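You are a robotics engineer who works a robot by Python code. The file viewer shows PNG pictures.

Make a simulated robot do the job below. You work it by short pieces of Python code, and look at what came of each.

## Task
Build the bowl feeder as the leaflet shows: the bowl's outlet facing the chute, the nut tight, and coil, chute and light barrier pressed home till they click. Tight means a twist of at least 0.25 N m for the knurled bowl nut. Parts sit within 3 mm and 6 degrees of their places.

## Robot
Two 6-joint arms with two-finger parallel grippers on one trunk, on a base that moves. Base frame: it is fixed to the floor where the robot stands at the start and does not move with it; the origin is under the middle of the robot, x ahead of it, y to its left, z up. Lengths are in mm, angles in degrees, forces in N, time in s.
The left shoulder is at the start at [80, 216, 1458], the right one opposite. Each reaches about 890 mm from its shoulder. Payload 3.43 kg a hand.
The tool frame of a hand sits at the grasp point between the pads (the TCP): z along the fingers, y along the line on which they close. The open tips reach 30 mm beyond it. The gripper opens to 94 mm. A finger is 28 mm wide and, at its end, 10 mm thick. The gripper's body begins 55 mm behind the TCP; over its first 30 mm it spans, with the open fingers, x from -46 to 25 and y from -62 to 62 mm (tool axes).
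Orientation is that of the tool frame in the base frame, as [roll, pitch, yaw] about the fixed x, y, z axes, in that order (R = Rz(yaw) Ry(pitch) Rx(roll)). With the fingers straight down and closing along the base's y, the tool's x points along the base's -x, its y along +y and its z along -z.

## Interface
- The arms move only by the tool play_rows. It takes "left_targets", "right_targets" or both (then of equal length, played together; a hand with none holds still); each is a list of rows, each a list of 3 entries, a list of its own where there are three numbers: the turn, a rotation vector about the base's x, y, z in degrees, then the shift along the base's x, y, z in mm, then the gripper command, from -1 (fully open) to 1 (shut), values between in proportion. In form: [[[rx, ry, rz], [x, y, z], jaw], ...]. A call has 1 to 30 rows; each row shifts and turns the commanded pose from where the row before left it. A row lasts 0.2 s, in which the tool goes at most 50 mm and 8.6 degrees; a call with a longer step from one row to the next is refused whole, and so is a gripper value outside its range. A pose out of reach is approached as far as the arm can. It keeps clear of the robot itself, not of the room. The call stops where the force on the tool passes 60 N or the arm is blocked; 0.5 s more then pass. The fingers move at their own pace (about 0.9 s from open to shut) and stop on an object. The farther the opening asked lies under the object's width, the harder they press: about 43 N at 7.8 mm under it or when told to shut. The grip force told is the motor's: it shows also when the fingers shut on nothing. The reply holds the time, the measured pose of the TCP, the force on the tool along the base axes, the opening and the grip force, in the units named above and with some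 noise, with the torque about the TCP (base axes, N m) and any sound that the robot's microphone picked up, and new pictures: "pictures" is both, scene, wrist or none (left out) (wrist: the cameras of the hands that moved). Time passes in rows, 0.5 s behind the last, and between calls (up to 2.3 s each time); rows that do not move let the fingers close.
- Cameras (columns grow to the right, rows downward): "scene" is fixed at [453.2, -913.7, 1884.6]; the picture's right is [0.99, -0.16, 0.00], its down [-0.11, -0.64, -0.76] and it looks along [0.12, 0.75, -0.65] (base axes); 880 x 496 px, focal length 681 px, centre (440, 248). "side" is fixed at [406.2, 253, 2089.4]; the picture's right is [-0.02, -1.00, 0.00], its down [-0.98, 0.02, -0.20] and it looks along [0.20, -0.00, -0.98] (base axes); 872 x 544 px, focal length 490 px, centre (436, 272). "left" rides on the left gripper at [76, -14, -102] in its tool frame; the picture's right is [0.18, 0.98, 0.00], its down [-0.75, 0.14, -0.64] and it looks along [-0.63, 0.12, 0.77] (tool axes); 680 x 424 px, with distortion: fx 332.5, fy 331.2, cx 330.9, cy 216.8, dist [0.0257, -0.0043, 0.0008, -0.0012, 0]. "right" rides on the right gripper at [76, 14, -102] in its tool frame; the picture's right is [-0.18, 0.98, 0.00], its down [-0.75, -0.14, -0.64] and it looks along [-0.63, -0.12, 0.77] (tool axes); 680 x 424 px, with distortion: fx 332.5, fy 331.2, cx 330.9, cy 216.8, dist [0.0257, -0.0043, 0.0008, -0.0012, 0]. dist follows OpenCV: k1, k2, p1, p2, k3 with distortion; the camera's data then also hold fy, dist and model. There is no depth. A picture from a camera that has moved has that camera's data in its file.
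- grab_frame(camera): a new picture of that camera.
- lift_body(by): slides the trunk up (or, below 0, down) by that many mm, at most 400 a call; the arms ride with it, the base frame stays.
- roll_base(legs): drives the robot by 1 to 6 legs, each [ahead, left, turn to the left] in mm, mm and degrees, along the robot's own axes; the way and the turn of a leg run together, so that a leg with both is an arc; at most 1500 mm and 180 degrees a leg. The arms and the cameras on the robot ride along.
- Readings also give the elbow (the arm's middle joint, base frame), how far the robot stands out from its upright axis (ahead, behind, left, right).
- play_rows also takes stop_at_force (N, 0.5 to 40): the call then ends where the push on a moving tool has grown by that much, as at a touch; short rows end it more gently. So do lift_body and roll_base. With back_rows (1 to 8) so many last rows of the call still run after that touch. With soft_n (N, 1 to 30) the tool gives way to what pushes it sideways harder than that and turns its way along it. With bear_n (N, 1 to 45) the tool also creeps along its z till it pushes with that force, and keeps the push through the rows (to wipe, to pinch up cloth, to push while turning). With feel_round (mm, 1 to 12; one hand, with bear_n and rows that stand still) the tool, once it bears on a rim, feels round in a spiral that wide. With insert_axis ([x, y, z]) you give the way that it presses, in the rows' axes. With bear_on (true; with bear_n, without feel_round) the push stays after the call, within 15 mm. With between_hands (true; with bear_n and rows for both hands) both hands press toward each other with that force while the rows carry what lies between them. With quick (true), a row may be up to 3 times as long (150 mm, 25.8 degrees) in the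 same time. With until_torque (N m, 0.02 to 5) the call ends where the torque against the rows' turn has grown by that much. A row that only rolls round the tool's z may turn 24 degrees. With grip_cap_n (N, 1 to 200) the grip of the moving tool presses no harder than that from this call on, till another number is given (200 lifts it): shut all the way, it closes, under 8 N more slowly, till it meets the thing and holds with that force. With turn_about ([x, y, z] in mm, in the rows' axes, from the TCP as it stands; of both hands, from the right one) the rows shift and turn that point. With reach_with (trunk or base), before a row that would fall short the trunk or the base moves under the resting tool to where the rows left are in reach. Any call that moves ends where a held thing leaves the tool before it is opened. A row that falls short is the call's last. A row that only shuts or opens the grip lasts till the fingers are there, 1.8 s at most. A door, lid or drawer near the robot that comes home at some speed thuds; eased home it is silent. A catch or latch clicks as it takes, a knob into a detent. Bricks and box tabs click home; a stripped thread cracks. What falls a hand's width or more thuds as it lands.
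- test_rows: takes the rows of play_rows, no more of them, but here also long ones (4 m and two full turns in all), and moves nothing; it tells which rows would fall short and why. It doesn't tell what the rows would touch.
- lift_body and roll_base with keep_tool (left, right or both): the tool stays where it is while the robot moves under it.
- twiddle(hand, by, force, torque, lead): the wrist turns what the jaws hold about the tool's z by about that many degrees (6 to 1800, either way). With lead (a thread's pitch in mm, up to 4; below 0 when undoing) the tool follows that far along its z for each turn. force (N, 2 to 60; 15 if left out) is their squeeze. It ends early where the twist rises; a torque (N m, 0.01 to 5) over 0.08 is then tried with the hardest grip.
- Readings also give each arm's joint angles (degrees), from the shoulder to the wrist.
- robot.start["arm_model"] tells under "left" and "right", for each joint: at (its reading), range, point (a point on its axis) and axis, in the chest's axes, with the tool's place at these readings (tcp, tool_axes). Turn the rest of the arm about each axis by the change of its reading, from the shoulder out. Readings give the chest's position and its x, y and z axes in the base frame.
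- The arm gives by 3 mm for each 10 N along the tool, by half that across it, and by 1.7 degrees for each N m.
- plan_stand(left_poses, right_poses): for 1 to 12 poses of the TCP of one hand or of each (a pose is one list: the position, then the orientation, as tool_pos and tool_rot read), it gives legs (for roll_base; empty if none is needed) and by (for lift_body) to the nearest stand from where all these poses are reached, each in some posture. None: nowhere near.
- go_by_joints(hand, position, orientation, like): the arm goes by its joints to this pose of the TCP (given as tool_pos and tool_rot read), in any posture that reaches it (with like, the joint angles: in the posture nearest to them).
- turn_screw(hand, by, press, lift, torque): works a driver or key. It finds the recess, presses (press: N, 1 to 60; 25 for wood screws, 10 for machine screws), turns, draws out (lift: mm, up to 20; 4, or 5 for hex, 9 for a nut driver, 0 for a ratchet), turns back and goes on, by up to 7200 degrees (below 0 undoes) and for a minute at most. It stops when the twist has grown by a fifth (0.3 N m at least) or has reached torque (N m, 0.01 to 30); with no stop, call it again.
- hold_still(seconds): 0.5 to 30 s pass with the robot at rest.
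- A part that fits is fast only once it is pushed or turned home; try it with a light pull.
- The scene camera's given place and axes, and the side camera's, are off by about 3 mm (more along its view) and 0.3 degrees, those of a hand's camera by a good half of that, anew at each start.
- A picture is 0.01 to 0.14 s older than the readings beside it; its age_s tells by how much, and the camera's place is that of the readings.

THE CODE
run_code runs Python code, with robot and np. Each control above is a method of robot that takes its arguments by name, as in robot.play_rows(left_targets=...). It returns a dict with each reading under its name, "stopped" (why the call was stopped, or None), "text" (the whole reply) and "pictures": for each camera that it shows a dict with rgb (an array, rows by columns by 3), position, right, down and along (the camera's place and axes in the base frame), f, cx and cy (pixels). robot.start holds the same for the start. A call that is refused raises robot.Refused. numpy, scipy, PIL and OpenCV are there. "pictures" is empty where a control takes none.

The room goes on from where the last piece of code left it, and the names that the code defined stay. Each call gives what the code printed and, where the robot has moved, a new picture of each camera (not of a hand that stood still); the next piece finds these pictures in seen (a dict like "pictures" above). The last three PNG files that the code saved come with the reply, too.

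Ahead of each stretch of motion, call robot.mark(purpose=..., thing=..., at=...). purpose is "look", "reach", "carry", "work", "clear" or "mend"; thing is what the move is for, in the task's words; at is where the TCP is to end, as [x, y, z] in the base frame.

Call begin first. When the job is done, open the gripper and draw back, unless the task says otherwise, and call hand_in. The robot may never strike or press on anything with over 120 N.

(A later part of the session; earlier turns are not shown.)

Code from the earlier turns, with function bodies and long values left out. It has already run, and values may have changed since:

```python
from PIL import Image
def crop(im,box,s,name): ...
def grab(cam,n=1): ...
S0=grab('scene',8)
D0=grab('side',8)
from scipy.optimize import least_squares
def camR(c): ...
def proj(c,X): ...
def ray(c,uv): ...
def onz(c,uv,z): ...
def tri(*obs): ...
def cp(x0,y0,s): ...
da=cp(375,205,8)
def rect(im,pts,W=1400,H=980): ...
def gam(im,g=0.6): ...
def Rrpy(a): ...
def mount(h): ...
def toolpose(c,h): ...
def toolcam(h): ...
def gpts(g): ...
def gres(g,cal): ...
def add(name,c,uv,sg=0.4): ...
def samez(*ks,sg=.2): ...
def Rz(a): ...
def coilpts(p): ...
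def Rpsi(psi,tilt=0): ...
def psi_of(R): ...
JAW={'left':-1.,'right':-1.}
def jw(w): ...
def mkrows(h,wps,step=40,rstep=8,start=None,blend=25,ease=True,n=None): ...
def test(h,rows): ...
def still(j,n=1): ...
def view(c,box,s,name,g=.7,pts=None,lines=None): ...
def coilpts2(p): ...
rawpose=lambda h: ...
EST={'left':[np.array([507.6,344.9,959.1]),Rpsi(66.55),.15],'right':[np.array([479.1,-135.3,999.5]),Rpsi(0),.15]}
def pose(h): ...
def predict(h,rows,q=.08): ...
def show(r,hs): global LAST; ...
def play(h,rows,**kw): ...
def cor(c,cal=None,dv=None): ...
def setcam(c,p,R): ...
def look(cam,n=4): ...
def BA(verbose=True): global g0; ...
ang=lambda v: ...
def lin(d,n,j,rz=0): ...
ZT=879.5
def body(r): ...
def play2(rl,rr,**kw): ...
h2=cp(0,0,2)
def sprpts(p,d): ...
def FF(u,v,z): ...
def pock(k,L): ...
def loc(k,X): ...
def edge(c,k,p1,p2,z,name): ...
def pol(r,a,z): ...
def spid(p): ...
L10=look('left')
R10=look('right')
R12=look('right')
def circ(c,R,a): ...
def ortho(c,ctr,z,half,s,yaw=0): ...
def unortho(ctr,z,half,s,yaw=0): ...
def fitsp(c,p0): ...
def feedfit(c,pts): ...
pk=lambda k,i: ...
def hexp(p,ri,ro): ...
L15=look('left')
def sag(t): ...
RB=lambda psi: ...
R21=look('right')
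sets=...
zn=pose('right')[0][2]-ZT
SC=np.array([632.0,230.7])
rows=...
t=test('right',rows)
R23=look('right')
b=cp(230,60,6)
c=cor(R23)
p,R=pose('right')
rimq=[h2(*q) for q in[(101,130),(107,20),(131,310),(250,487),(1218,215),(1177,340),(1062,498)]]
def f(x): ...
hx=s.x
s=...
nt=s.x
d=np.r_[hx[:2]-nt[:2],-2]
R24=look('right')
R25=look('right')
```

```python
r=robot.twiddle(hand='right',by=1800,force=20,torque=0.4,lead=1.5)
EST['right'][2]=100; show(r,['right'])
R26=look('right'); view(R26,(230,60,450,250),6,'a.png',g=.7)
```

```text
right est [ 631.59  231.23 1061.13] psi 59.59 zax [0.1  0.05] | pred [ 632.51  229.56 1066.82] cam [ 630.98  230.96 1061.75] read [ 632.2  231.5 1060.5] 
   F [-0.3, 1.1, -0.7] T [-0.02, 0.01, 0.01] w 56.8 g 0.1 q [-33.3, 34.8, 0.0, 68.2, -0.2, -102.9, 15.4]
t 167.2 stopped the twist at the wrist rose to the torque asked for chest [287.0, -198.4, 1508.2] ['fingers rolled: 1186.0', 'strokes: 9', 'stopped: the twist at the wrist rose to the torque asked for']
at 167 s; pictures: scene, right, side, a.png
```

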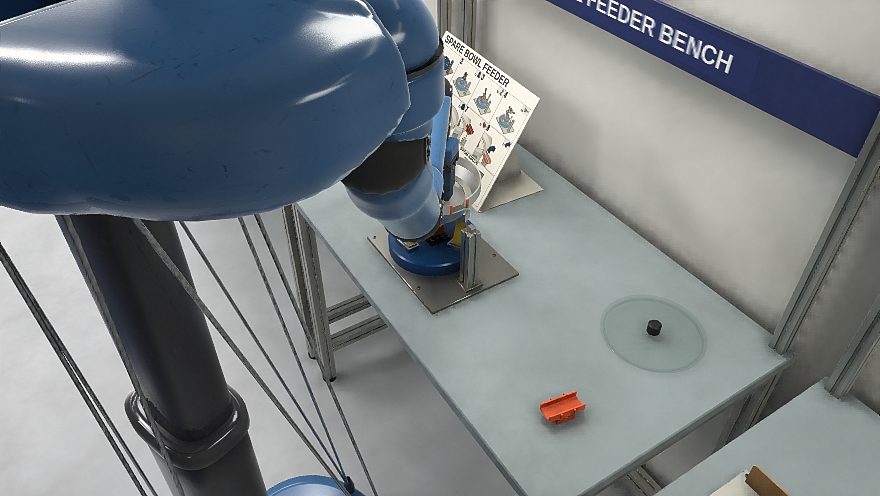

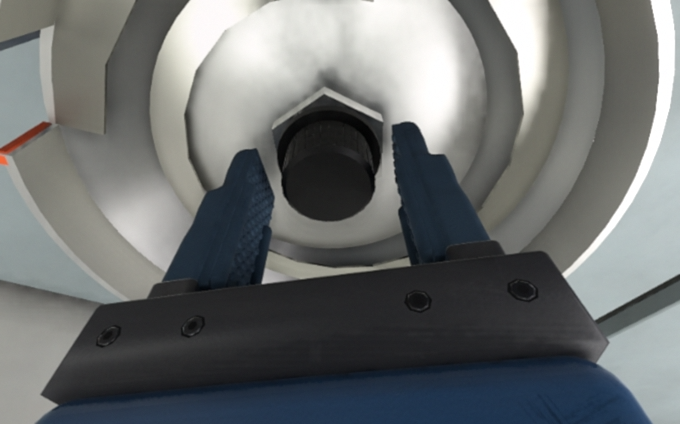

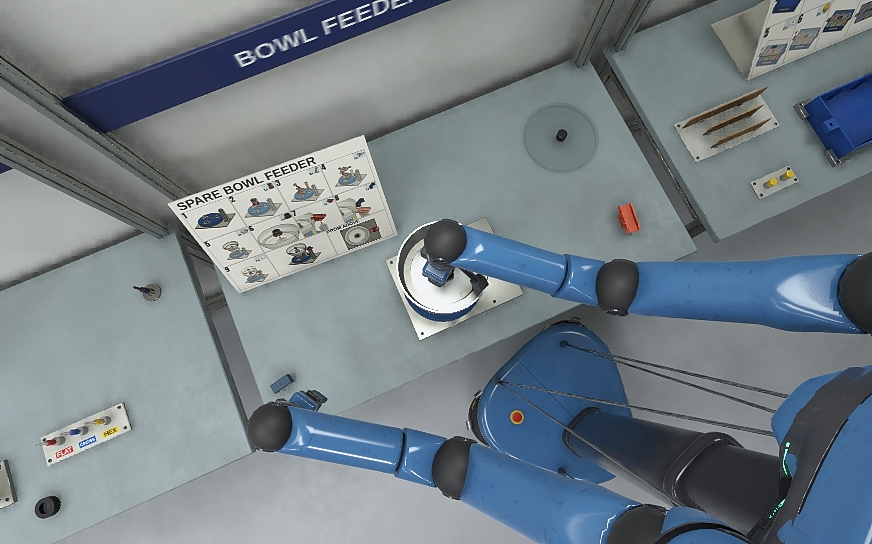

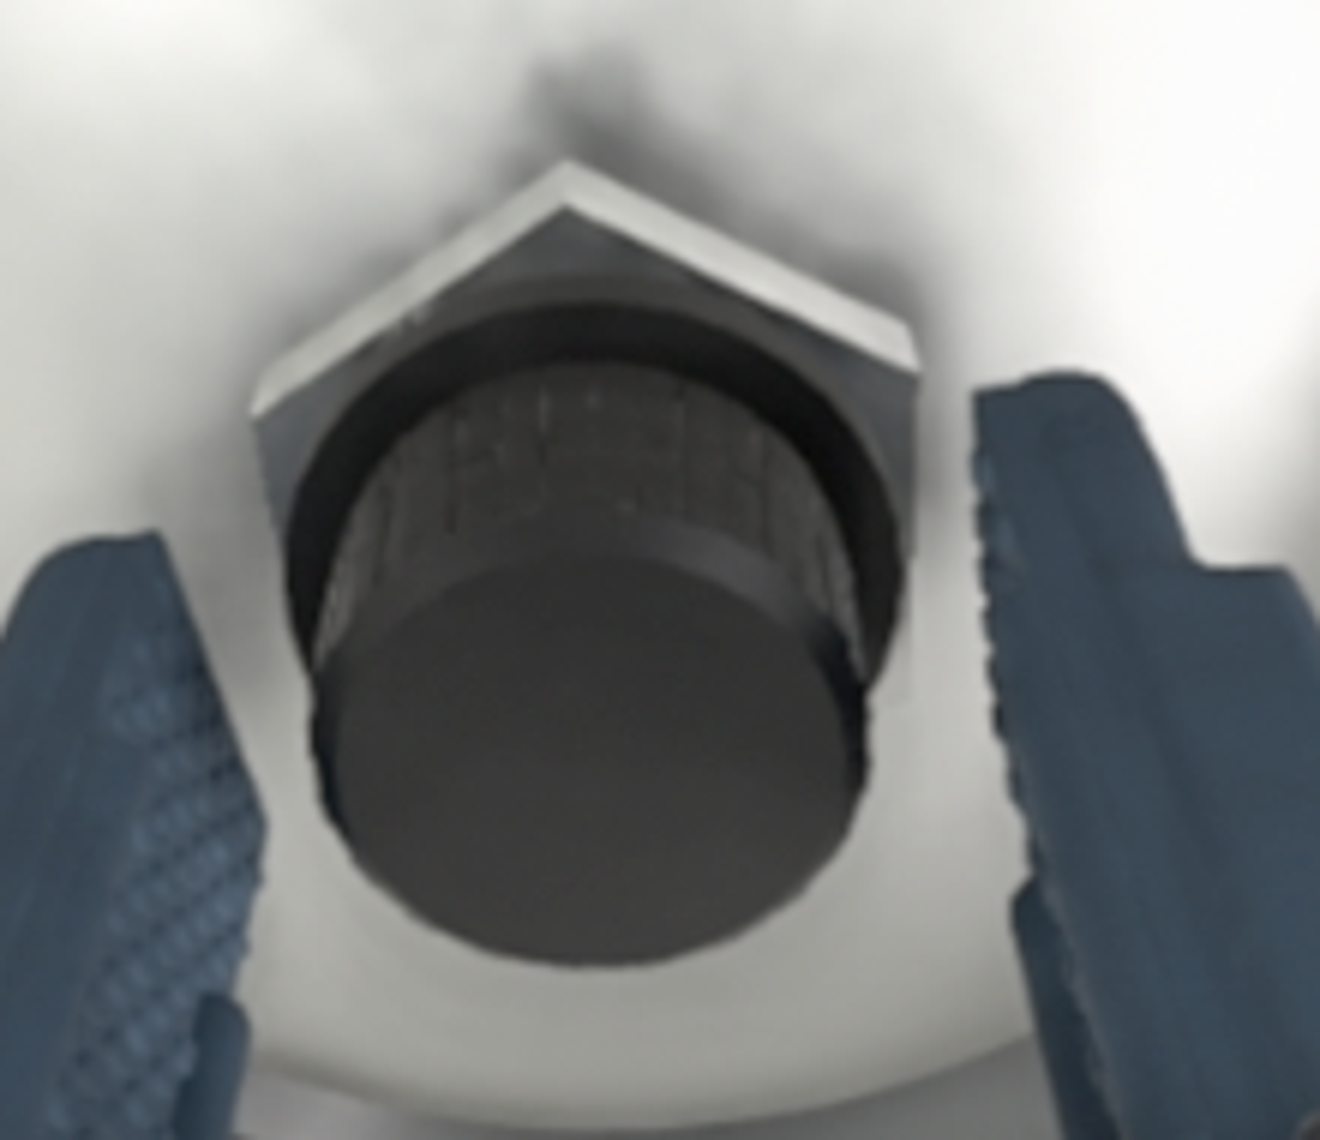

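```python
JAW['right']=jw(57)
robot.mark(purpose='clear',thing='bowl nut',at=[632,231,1118])
play('right',mkrows('right',[([632,231,1118],None,jw(62))],step=25))
robot.mark(purpose='reach',thing='chute',at=[783,-243,920])
body(robot.roll_base(legs=[[-36,142,-17]]))
L16=look('left'); S5=look('scene'); D7=look('side')
Image.fromarray(np.hstack([ortho(c,[783,-243],909,50,6,13.7) for c in (S0,D0)])).save('a.png')
view(L16,(330,0,560,180),6,'b.png',g=.7); view(L15,(270,160,360,235),12,'c.png',g=.7)
```

```text
right est [ 632.22  231.58 1118.73] psi 59.71 zax [0.16 0.08] | pred [ 632.  231. 1118.] cam [ 632.71  231.52 1119.8 ] read [ 632.   232.4 1118.6] 
   F [-0.3, 0.2, -0.5] T [0.02, 0.01, 0.02] w 60.7 g 0.0 q [-33.3, 36.7, 0.0, 75.3, -0.2, -111.8, 15.4]
t 168.2 stopped None chest [286.9, -198.3, 1508.2] ["right joints allow a turn about the tool's z of: [150.0, -180.0]"]
left est [ 435.87  572.14 1048.13] psi 36.63 zax [ 0.04 -0.38] | pred [ 330.45  520.52 1049.32] cam [ 435.45  572.44 1048.36] read [ 436.6  572.  1047.9] 
   F [0.2, 0.7, 0.8] T [-0.04, 0.01, 0.02] w 76.7 g 0.1 q [33.9, 28.5, 0.0, 76.3, 0.2, -105.1, -21.8]
right est [ 638.04  205.54 1119.6 ] psi 42.56 zax [ 0.24 -0.01] | pred [ 632.22  231.58 1118.73] cam [ 636.59  205.7  1120.11] read [ 639.5  205.3 1119.1] 
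   F [0.3, 0.1, -0.4] T [0.0, 0.03, 0.0] w 60.7 g 0.0 q [-33.3, 36.8, 0.0, 75.2, -0.2, -111.8, 15.4]
t 170.4 stopped None chest [180.6, -100.3, 1508.1] []
[179.7, -107.9, 24.6] [-840.0, 0.0] [265.9, 302.9, 1209.0] [473.3, -57.9, 1239.2]
at 170 s; pictures: scene, right, left, side, a.png, b.png, c.png
```

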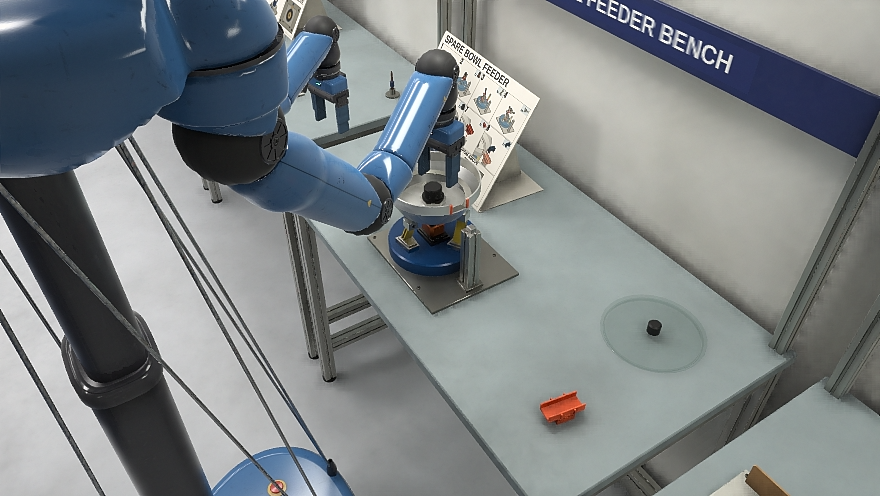

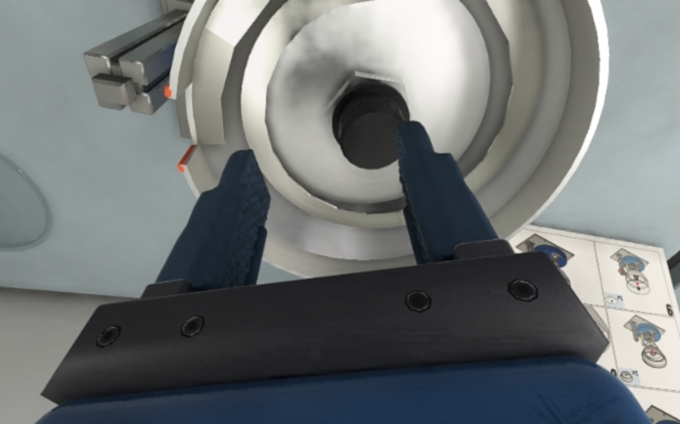

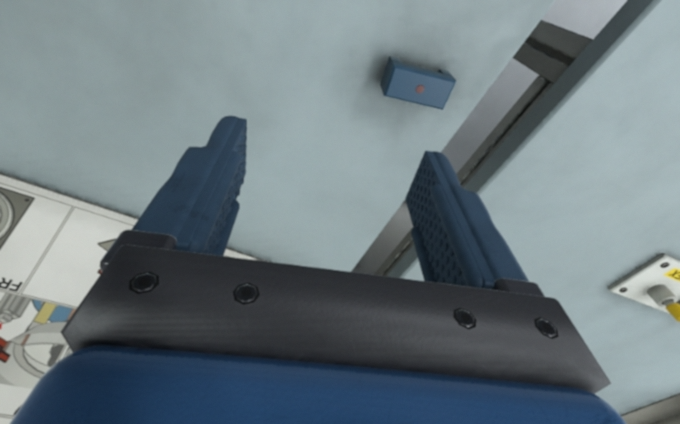

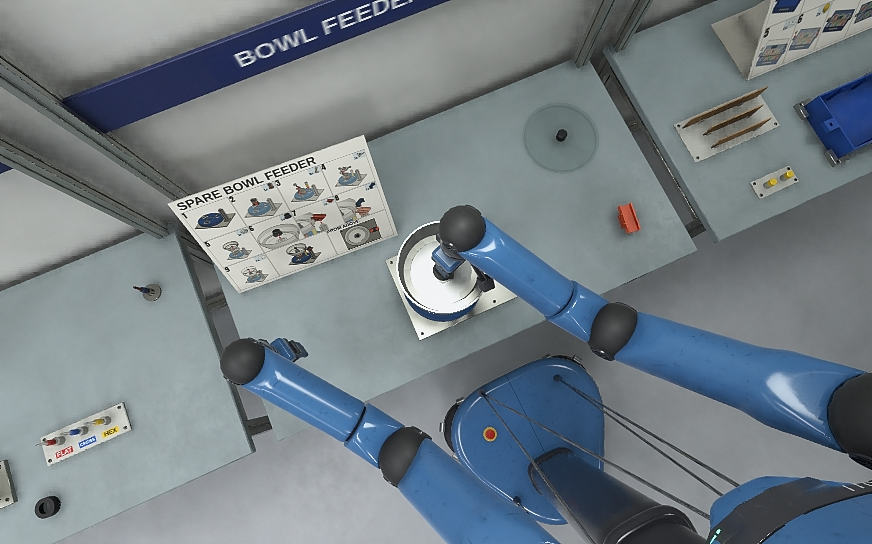

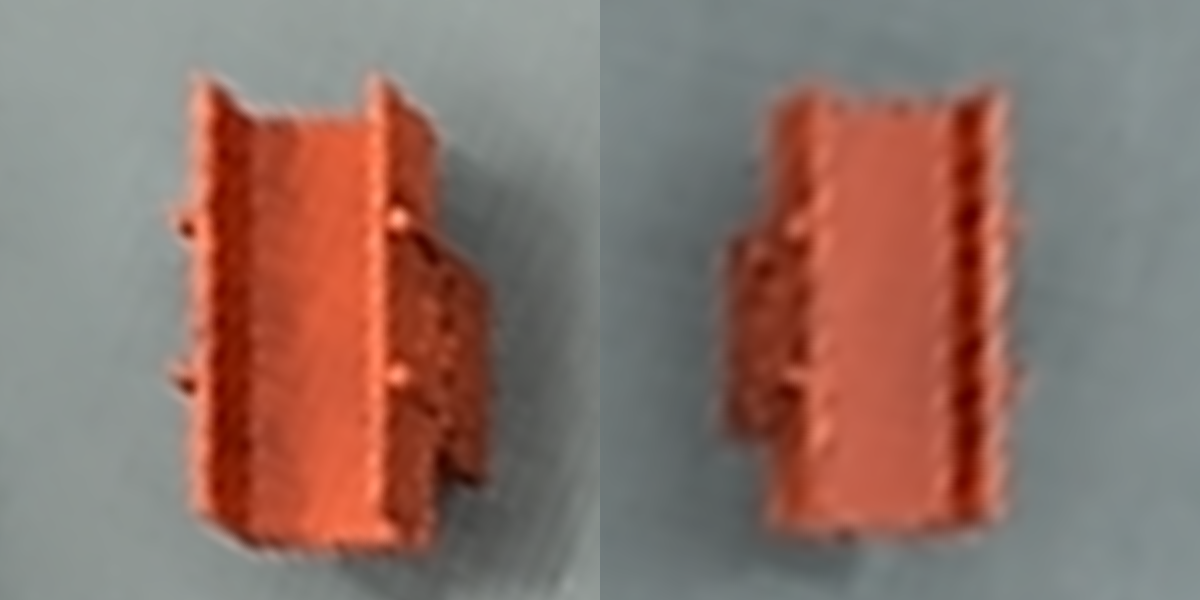

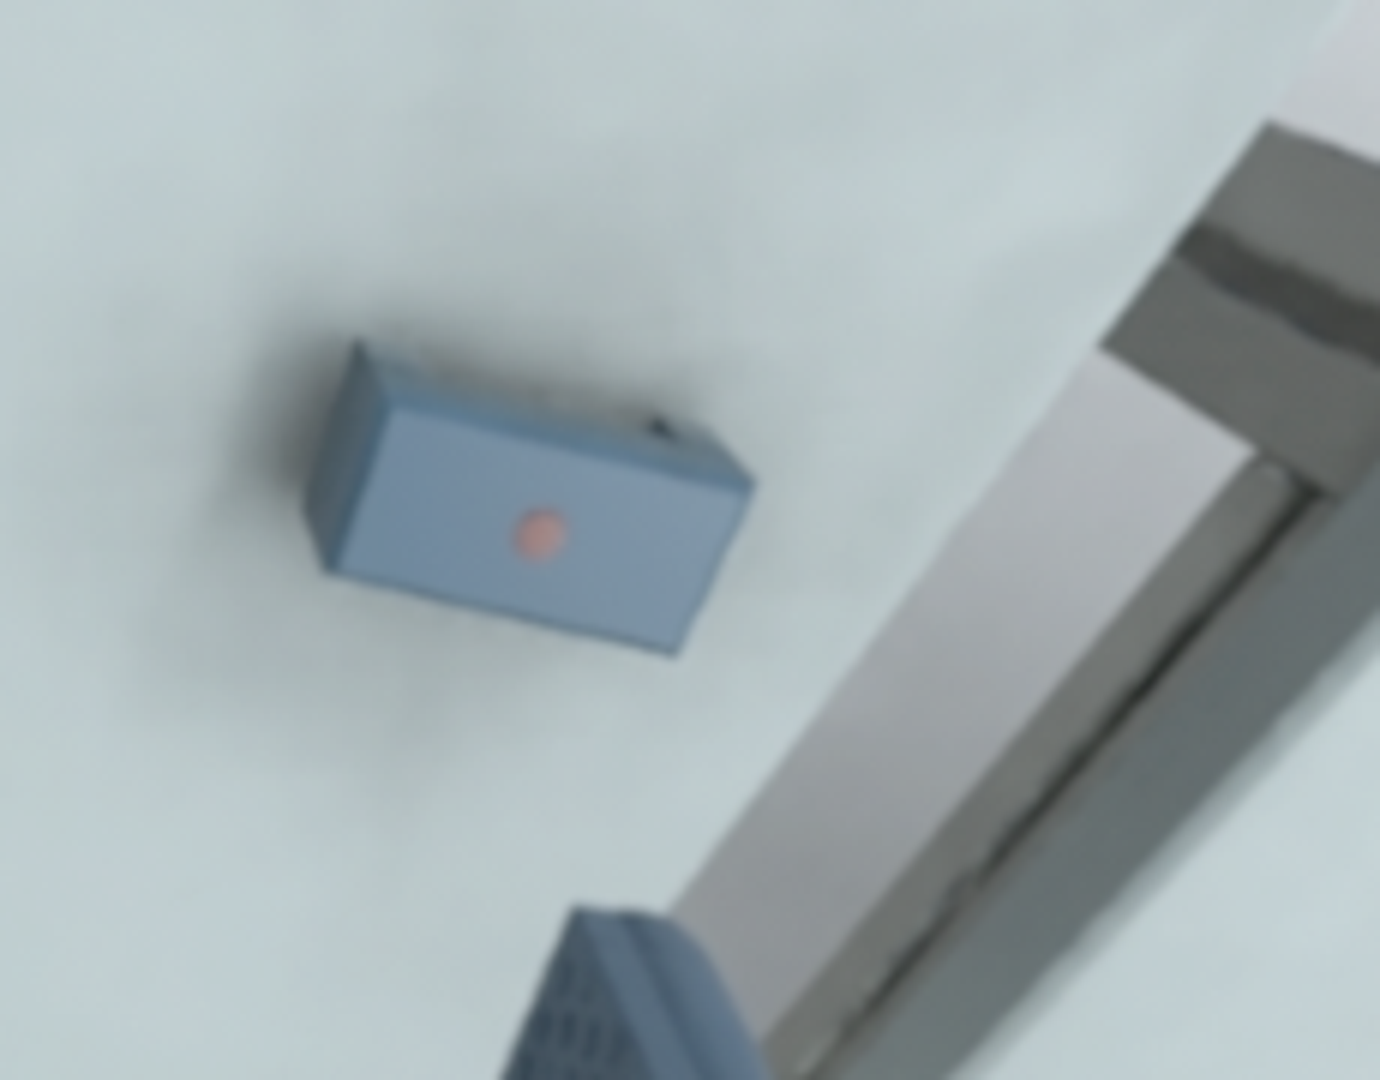

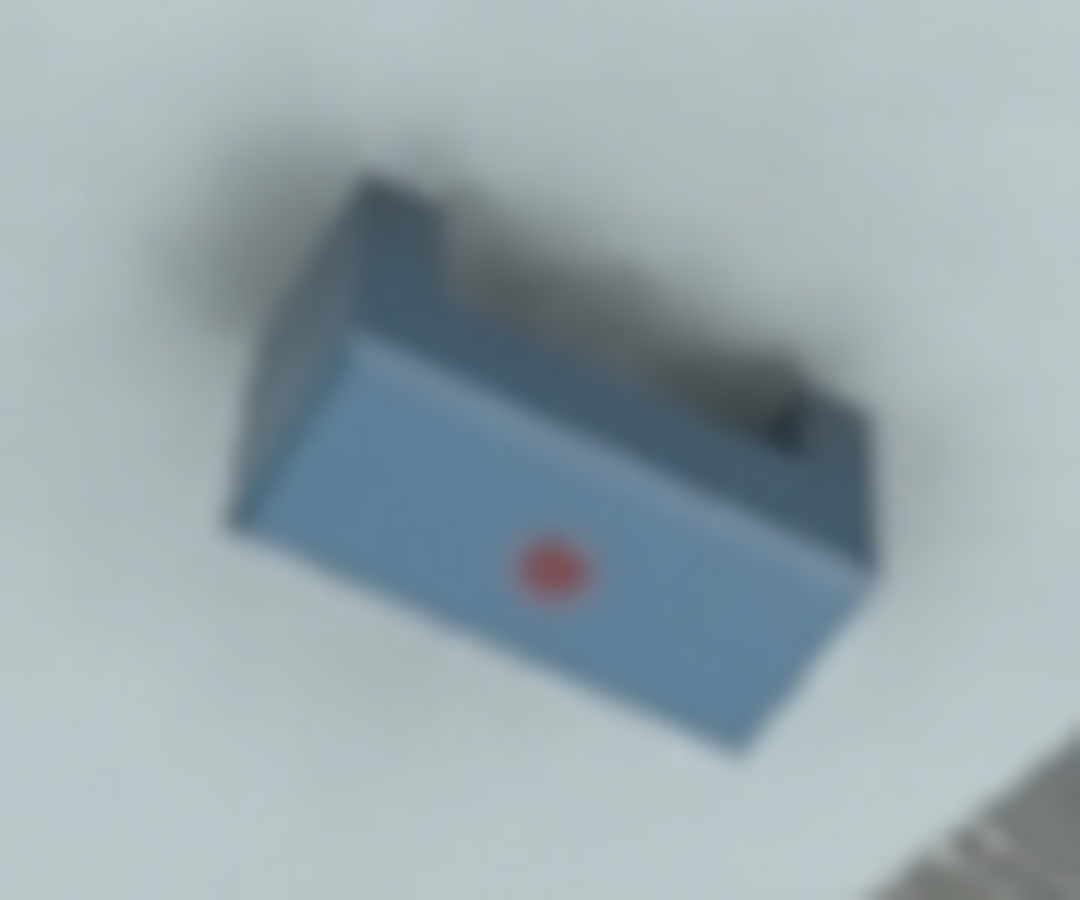

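```python
R27=look('right')
b=cp(330,0,6); c_=cp(270,160,12)
def barp(p):
    x,y,psi,t,w,h,wi=p
    return np.array([[-t,-w,h],[-t,w,h],[t,w,h],[t,-w,h],[-t,-w,0],[-t,w,0],[t,-w,0],[-t,-wi,0],[-t,wi,0]])@Rz(psi).T+[x,y,ZT]
BO=[(L16,{0:b(388,399),1:b(759,481),2:b(679,659),3:b(324,574),4:b(357,337),6:b(304,505),5:b(700,421),8:b(657,412)}),
    (L15,{0:c_(356,328),1:c_(882,577),2:c_(742,764),3:c_(220,527),4:c_(366,165),5:c_(874,410),7:c_(442,205),8:c_(806,378)}),
    (L10,{0:h2(997,189),1:h2(1086,251),2:h2(1038,297),3:h2(947,241),4:h2(969,167),6:h2(928,214)})]
def f(p):
    return np.r_[np.concatenate([(proj(cor(c),barp(p[:7])[list(o)]+p[7+3*i:10+3*i])-np.array(list(o.values()))).ravel()/.4 for i,(c,o) in enumerate(BO)]),p[7:]/.7]
s=least_squares(f,[385,630,37,11,25,25,17]+[0]*9); PBAR=s.x[:7]; print(s.x,np.abs(s.fun).max())
view(R27,(70,0,200,130),10,'a.png',g=.8); view(S0,(455,218,487,244),30,'b.png',g=1)
```

```text
[393.69 618.03  34.06  10.7   23.24  23.93  16.92  -0.26   0.34   0.4    0.66   0.11   0.86  -0.4   -0.45  -1.06] 3.588115751660439
at 170 s; pictures: a.png, b.png
```

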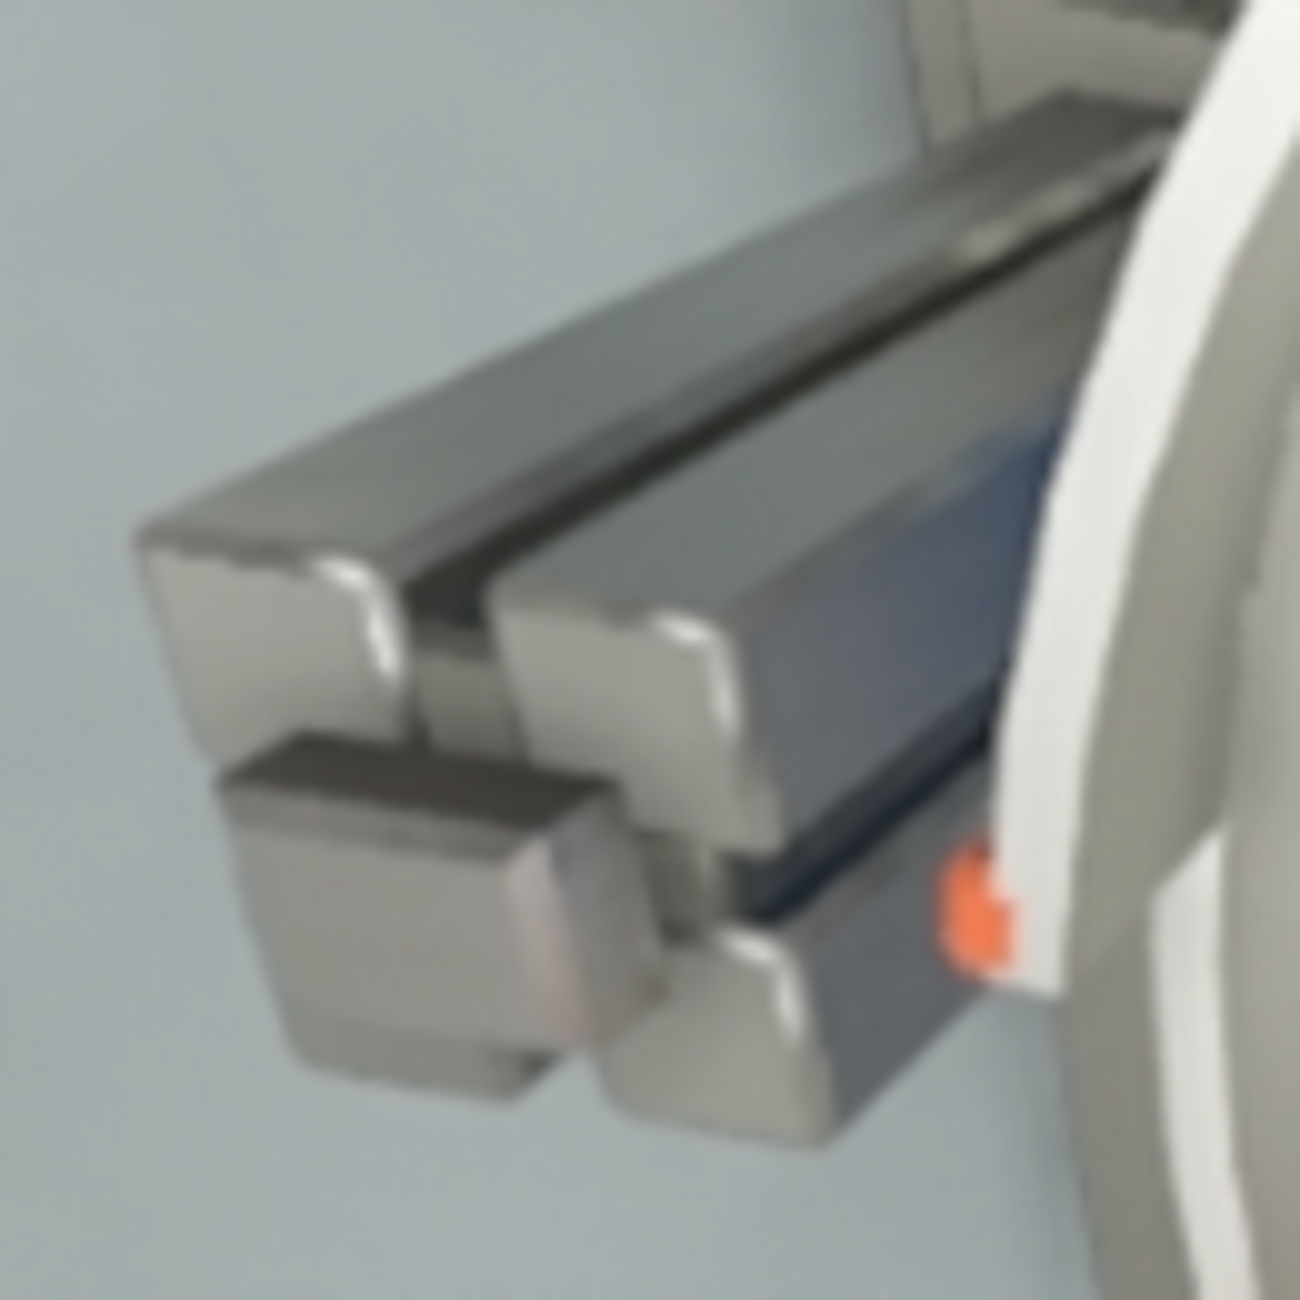

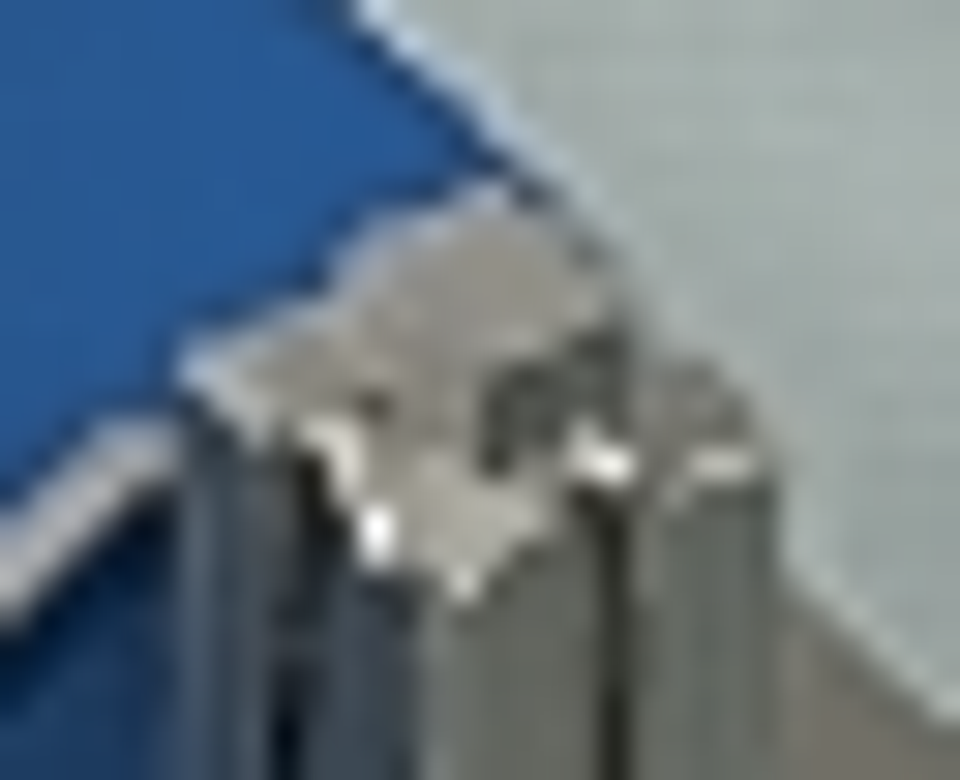

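```python
b=cp(70,0,10); c_=cp(455,218,30)
def postp(p):
    u,v,z,w,t,h=p
    return np.array([FF(u+a,v+b,z+c) for a,b,c in [(-w,-w,0),(-w,w,0),(w,w,0),(w,-w,0),(-t,-t,h),(-t,t,h),(t,t,h),(t,-t,h)]])
PO_=[(R27,{0:b(128,540),1:b(725,625),2:b(830,1155),3:b(298,1075),4:b(240,822),5:b(503,862),6:b(550,1052),7:b(285,1012)}),
     (S0,{1:c_(175,365),0:c_(463,605),3:c_(778,462)}),(D0,{0:da(1082,335)*0+da(1078,340),1:da(985,385),2:da(938,293),3:da(1036,250)}),
     (R12,{2:h2(270,60)}),(R10,{2:h2(192,108)})]
def f(p): return np.r_[np.concatenate([(proj(cor(c),postp(p[:6])[list(o)]+p[6+3*i:9+3*i])-np.array(list(o.values()))).ravel()/.5 for i,(c,o) in enumerate(PO_)]),p[6:]/.7,p[0]/.3]
s=least_squares(f,[0,-142,1030,15,6,10]+[0]*15); PP=s.x[:6]; print(s.x,np.abs(s.fun).max())
rr=mkrows('right',[([700,95,1108],34,None),([783.2,-242.6,1000],13.7,jw(66)),([783.2,-242.6,955],None,None)],step=38,blend=20)
rl=mkrows('left',[([394,618,960],34.06,jw(68)),([394,618,914],None,None)],n=len(rr))
t=robot.test_rows(left_targets=rl,right_targets=rr); print(t['text'])
if 'every row' in t['text']: play2(rl,rr)
R28=look('right'); view(R28,(230,30,450,260),5,'a.png',g=.9)
L17=look('left'); view(L17,(230,60,450,250),5,'b.png',g=.8,pts=barp(PBAR))
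```

```text
[   0.19 -141.71 1030.52   14.49    5.74   11.6     0.81    0.69    0.3    -0.17   -0.43   -0.57   -0.26    0.43   -0.13    0.11   -0.54    0.19
    0.47    0.26    0.21] 4.694291972426868
right hand would fall short: row 4 (row 4: joint 5 at its end (1 is at the shoulder); short by 12.0 mm and 1.0 degrees; another posture of the arm reaches the last pose; with reach_with the robot looks for a place from which the rows are in reach)
at 170 s; pictures: scene, side, a.png, b.png
```

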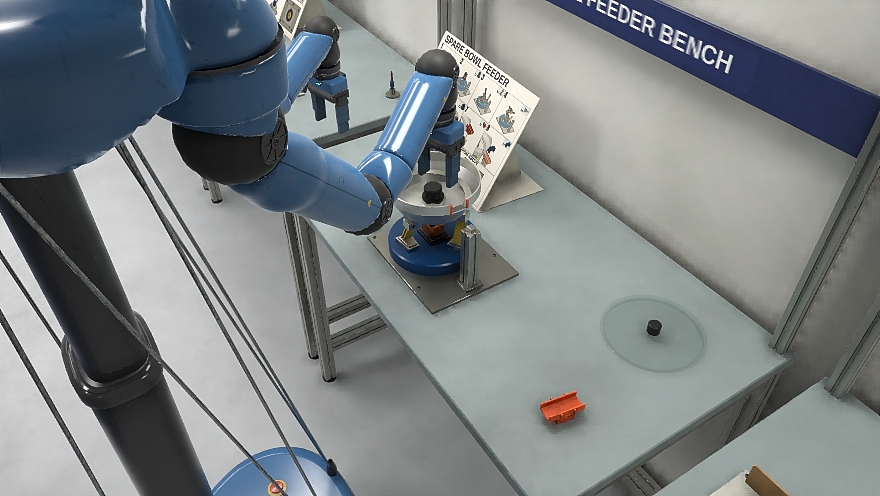

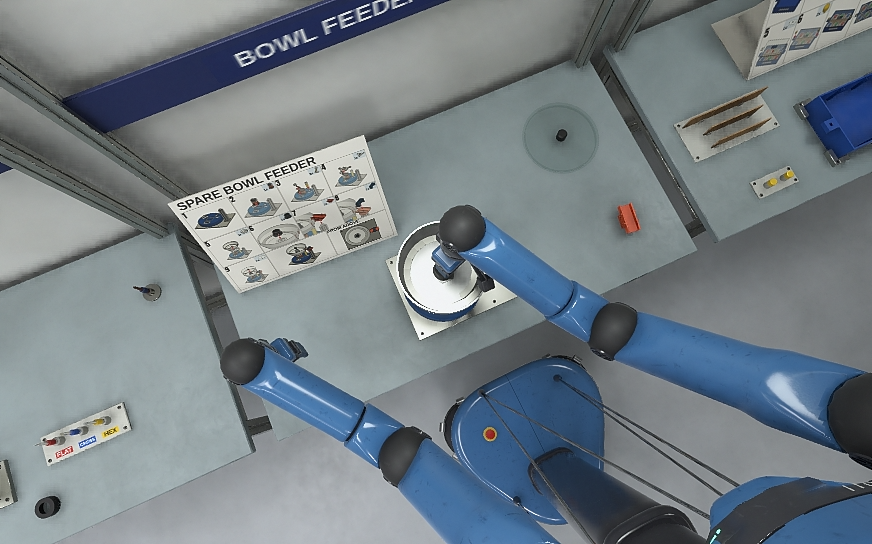

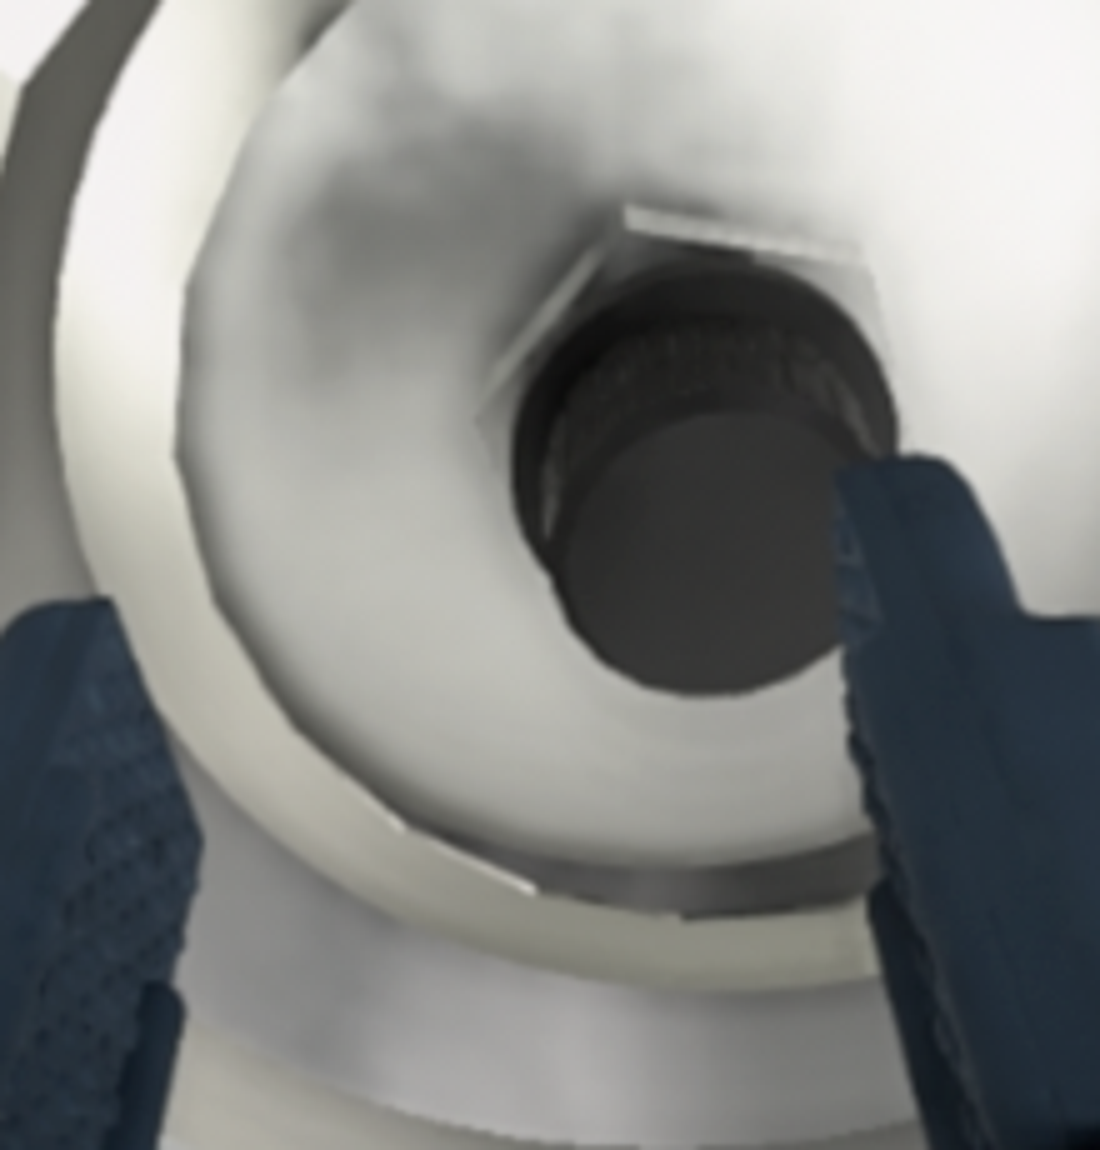

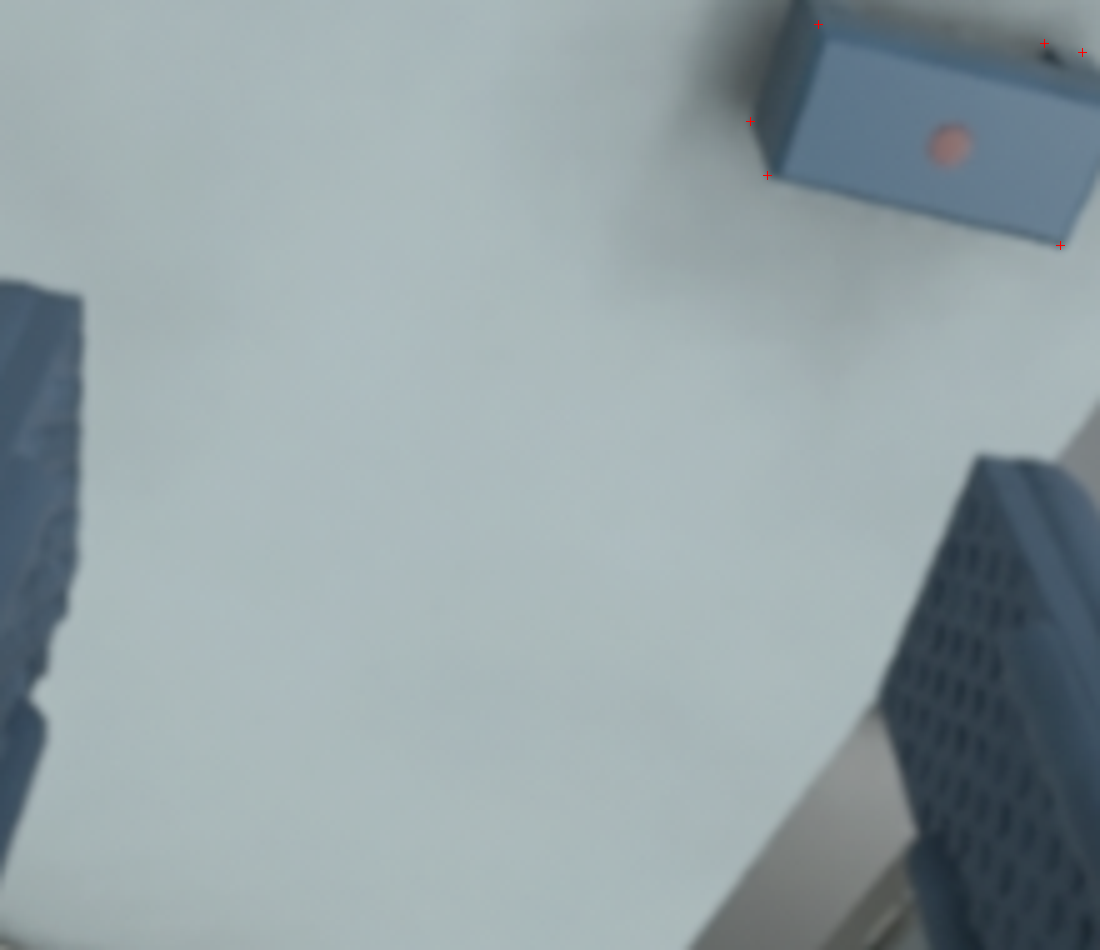

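```python
rr=mkrows('right',[([745,135,1112],34,None),([783.2,-242.6,990],13.7,jw(66)),([783.2,-242.6,948],None,None)],step=38,blend=20)
rl=mkrows('left',[([394,618,960],34.06,jw(68)),([394,618,915],None,None)],n=len(rr))
t=robot.test_rows(left_targets=rl,right_targets=rr); print(t['text'])
if 'every row' in t['text']: play2(rl,rr)
R28=look('right'); view(R28,(230,30,450,260),5,'a.png',g=.9)
L17=look('left'); view(L17,(230,60,450,250),5,'b.png',g=.8,pts=barp(PBAR))
```

```text
every row is in reach
left est [394.72 615.7  915.15] psi 33.96 zax [0.01 0.17] | pred [394. 618. 915.] cam [394.44 615.49 915.69] read [395.  615.9 914.6] 
   F [-0.1, 0.6, 0.4] T [-0.01, 0.01, -0.02] w 67.4 g 0.1 q [40.2, 35.9, 0.0, 39.5, -0.1, -75.3, -30.7]
right est [ 783.87 -246.61  948.84] psi 13.55 zax [-0.11  0.12] | pred [ 783.2 -242.6  948. ] cam [ 783.95 -247.12  949.09] read [ 783.8 -246.1  948.6] 
   F [-0.3, -0.4, -0.1] T [-0.01, 0.01, -0.02] w 67.0 g 0.1 q [22.1, 13.8, 0.0, 80.8, 0.2, -94.7, -11.2]
t 174.1 stopped None chest [181.8, -101.5, 1507.6] ["left joints allow a turn about the tool's z of: [140.0, -200.0]", "right joints allow a turn about the tool's z of: [180.0, -160.0]"]
at 174 s; pictures: scene, right, left, side, a.png, b.png
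```

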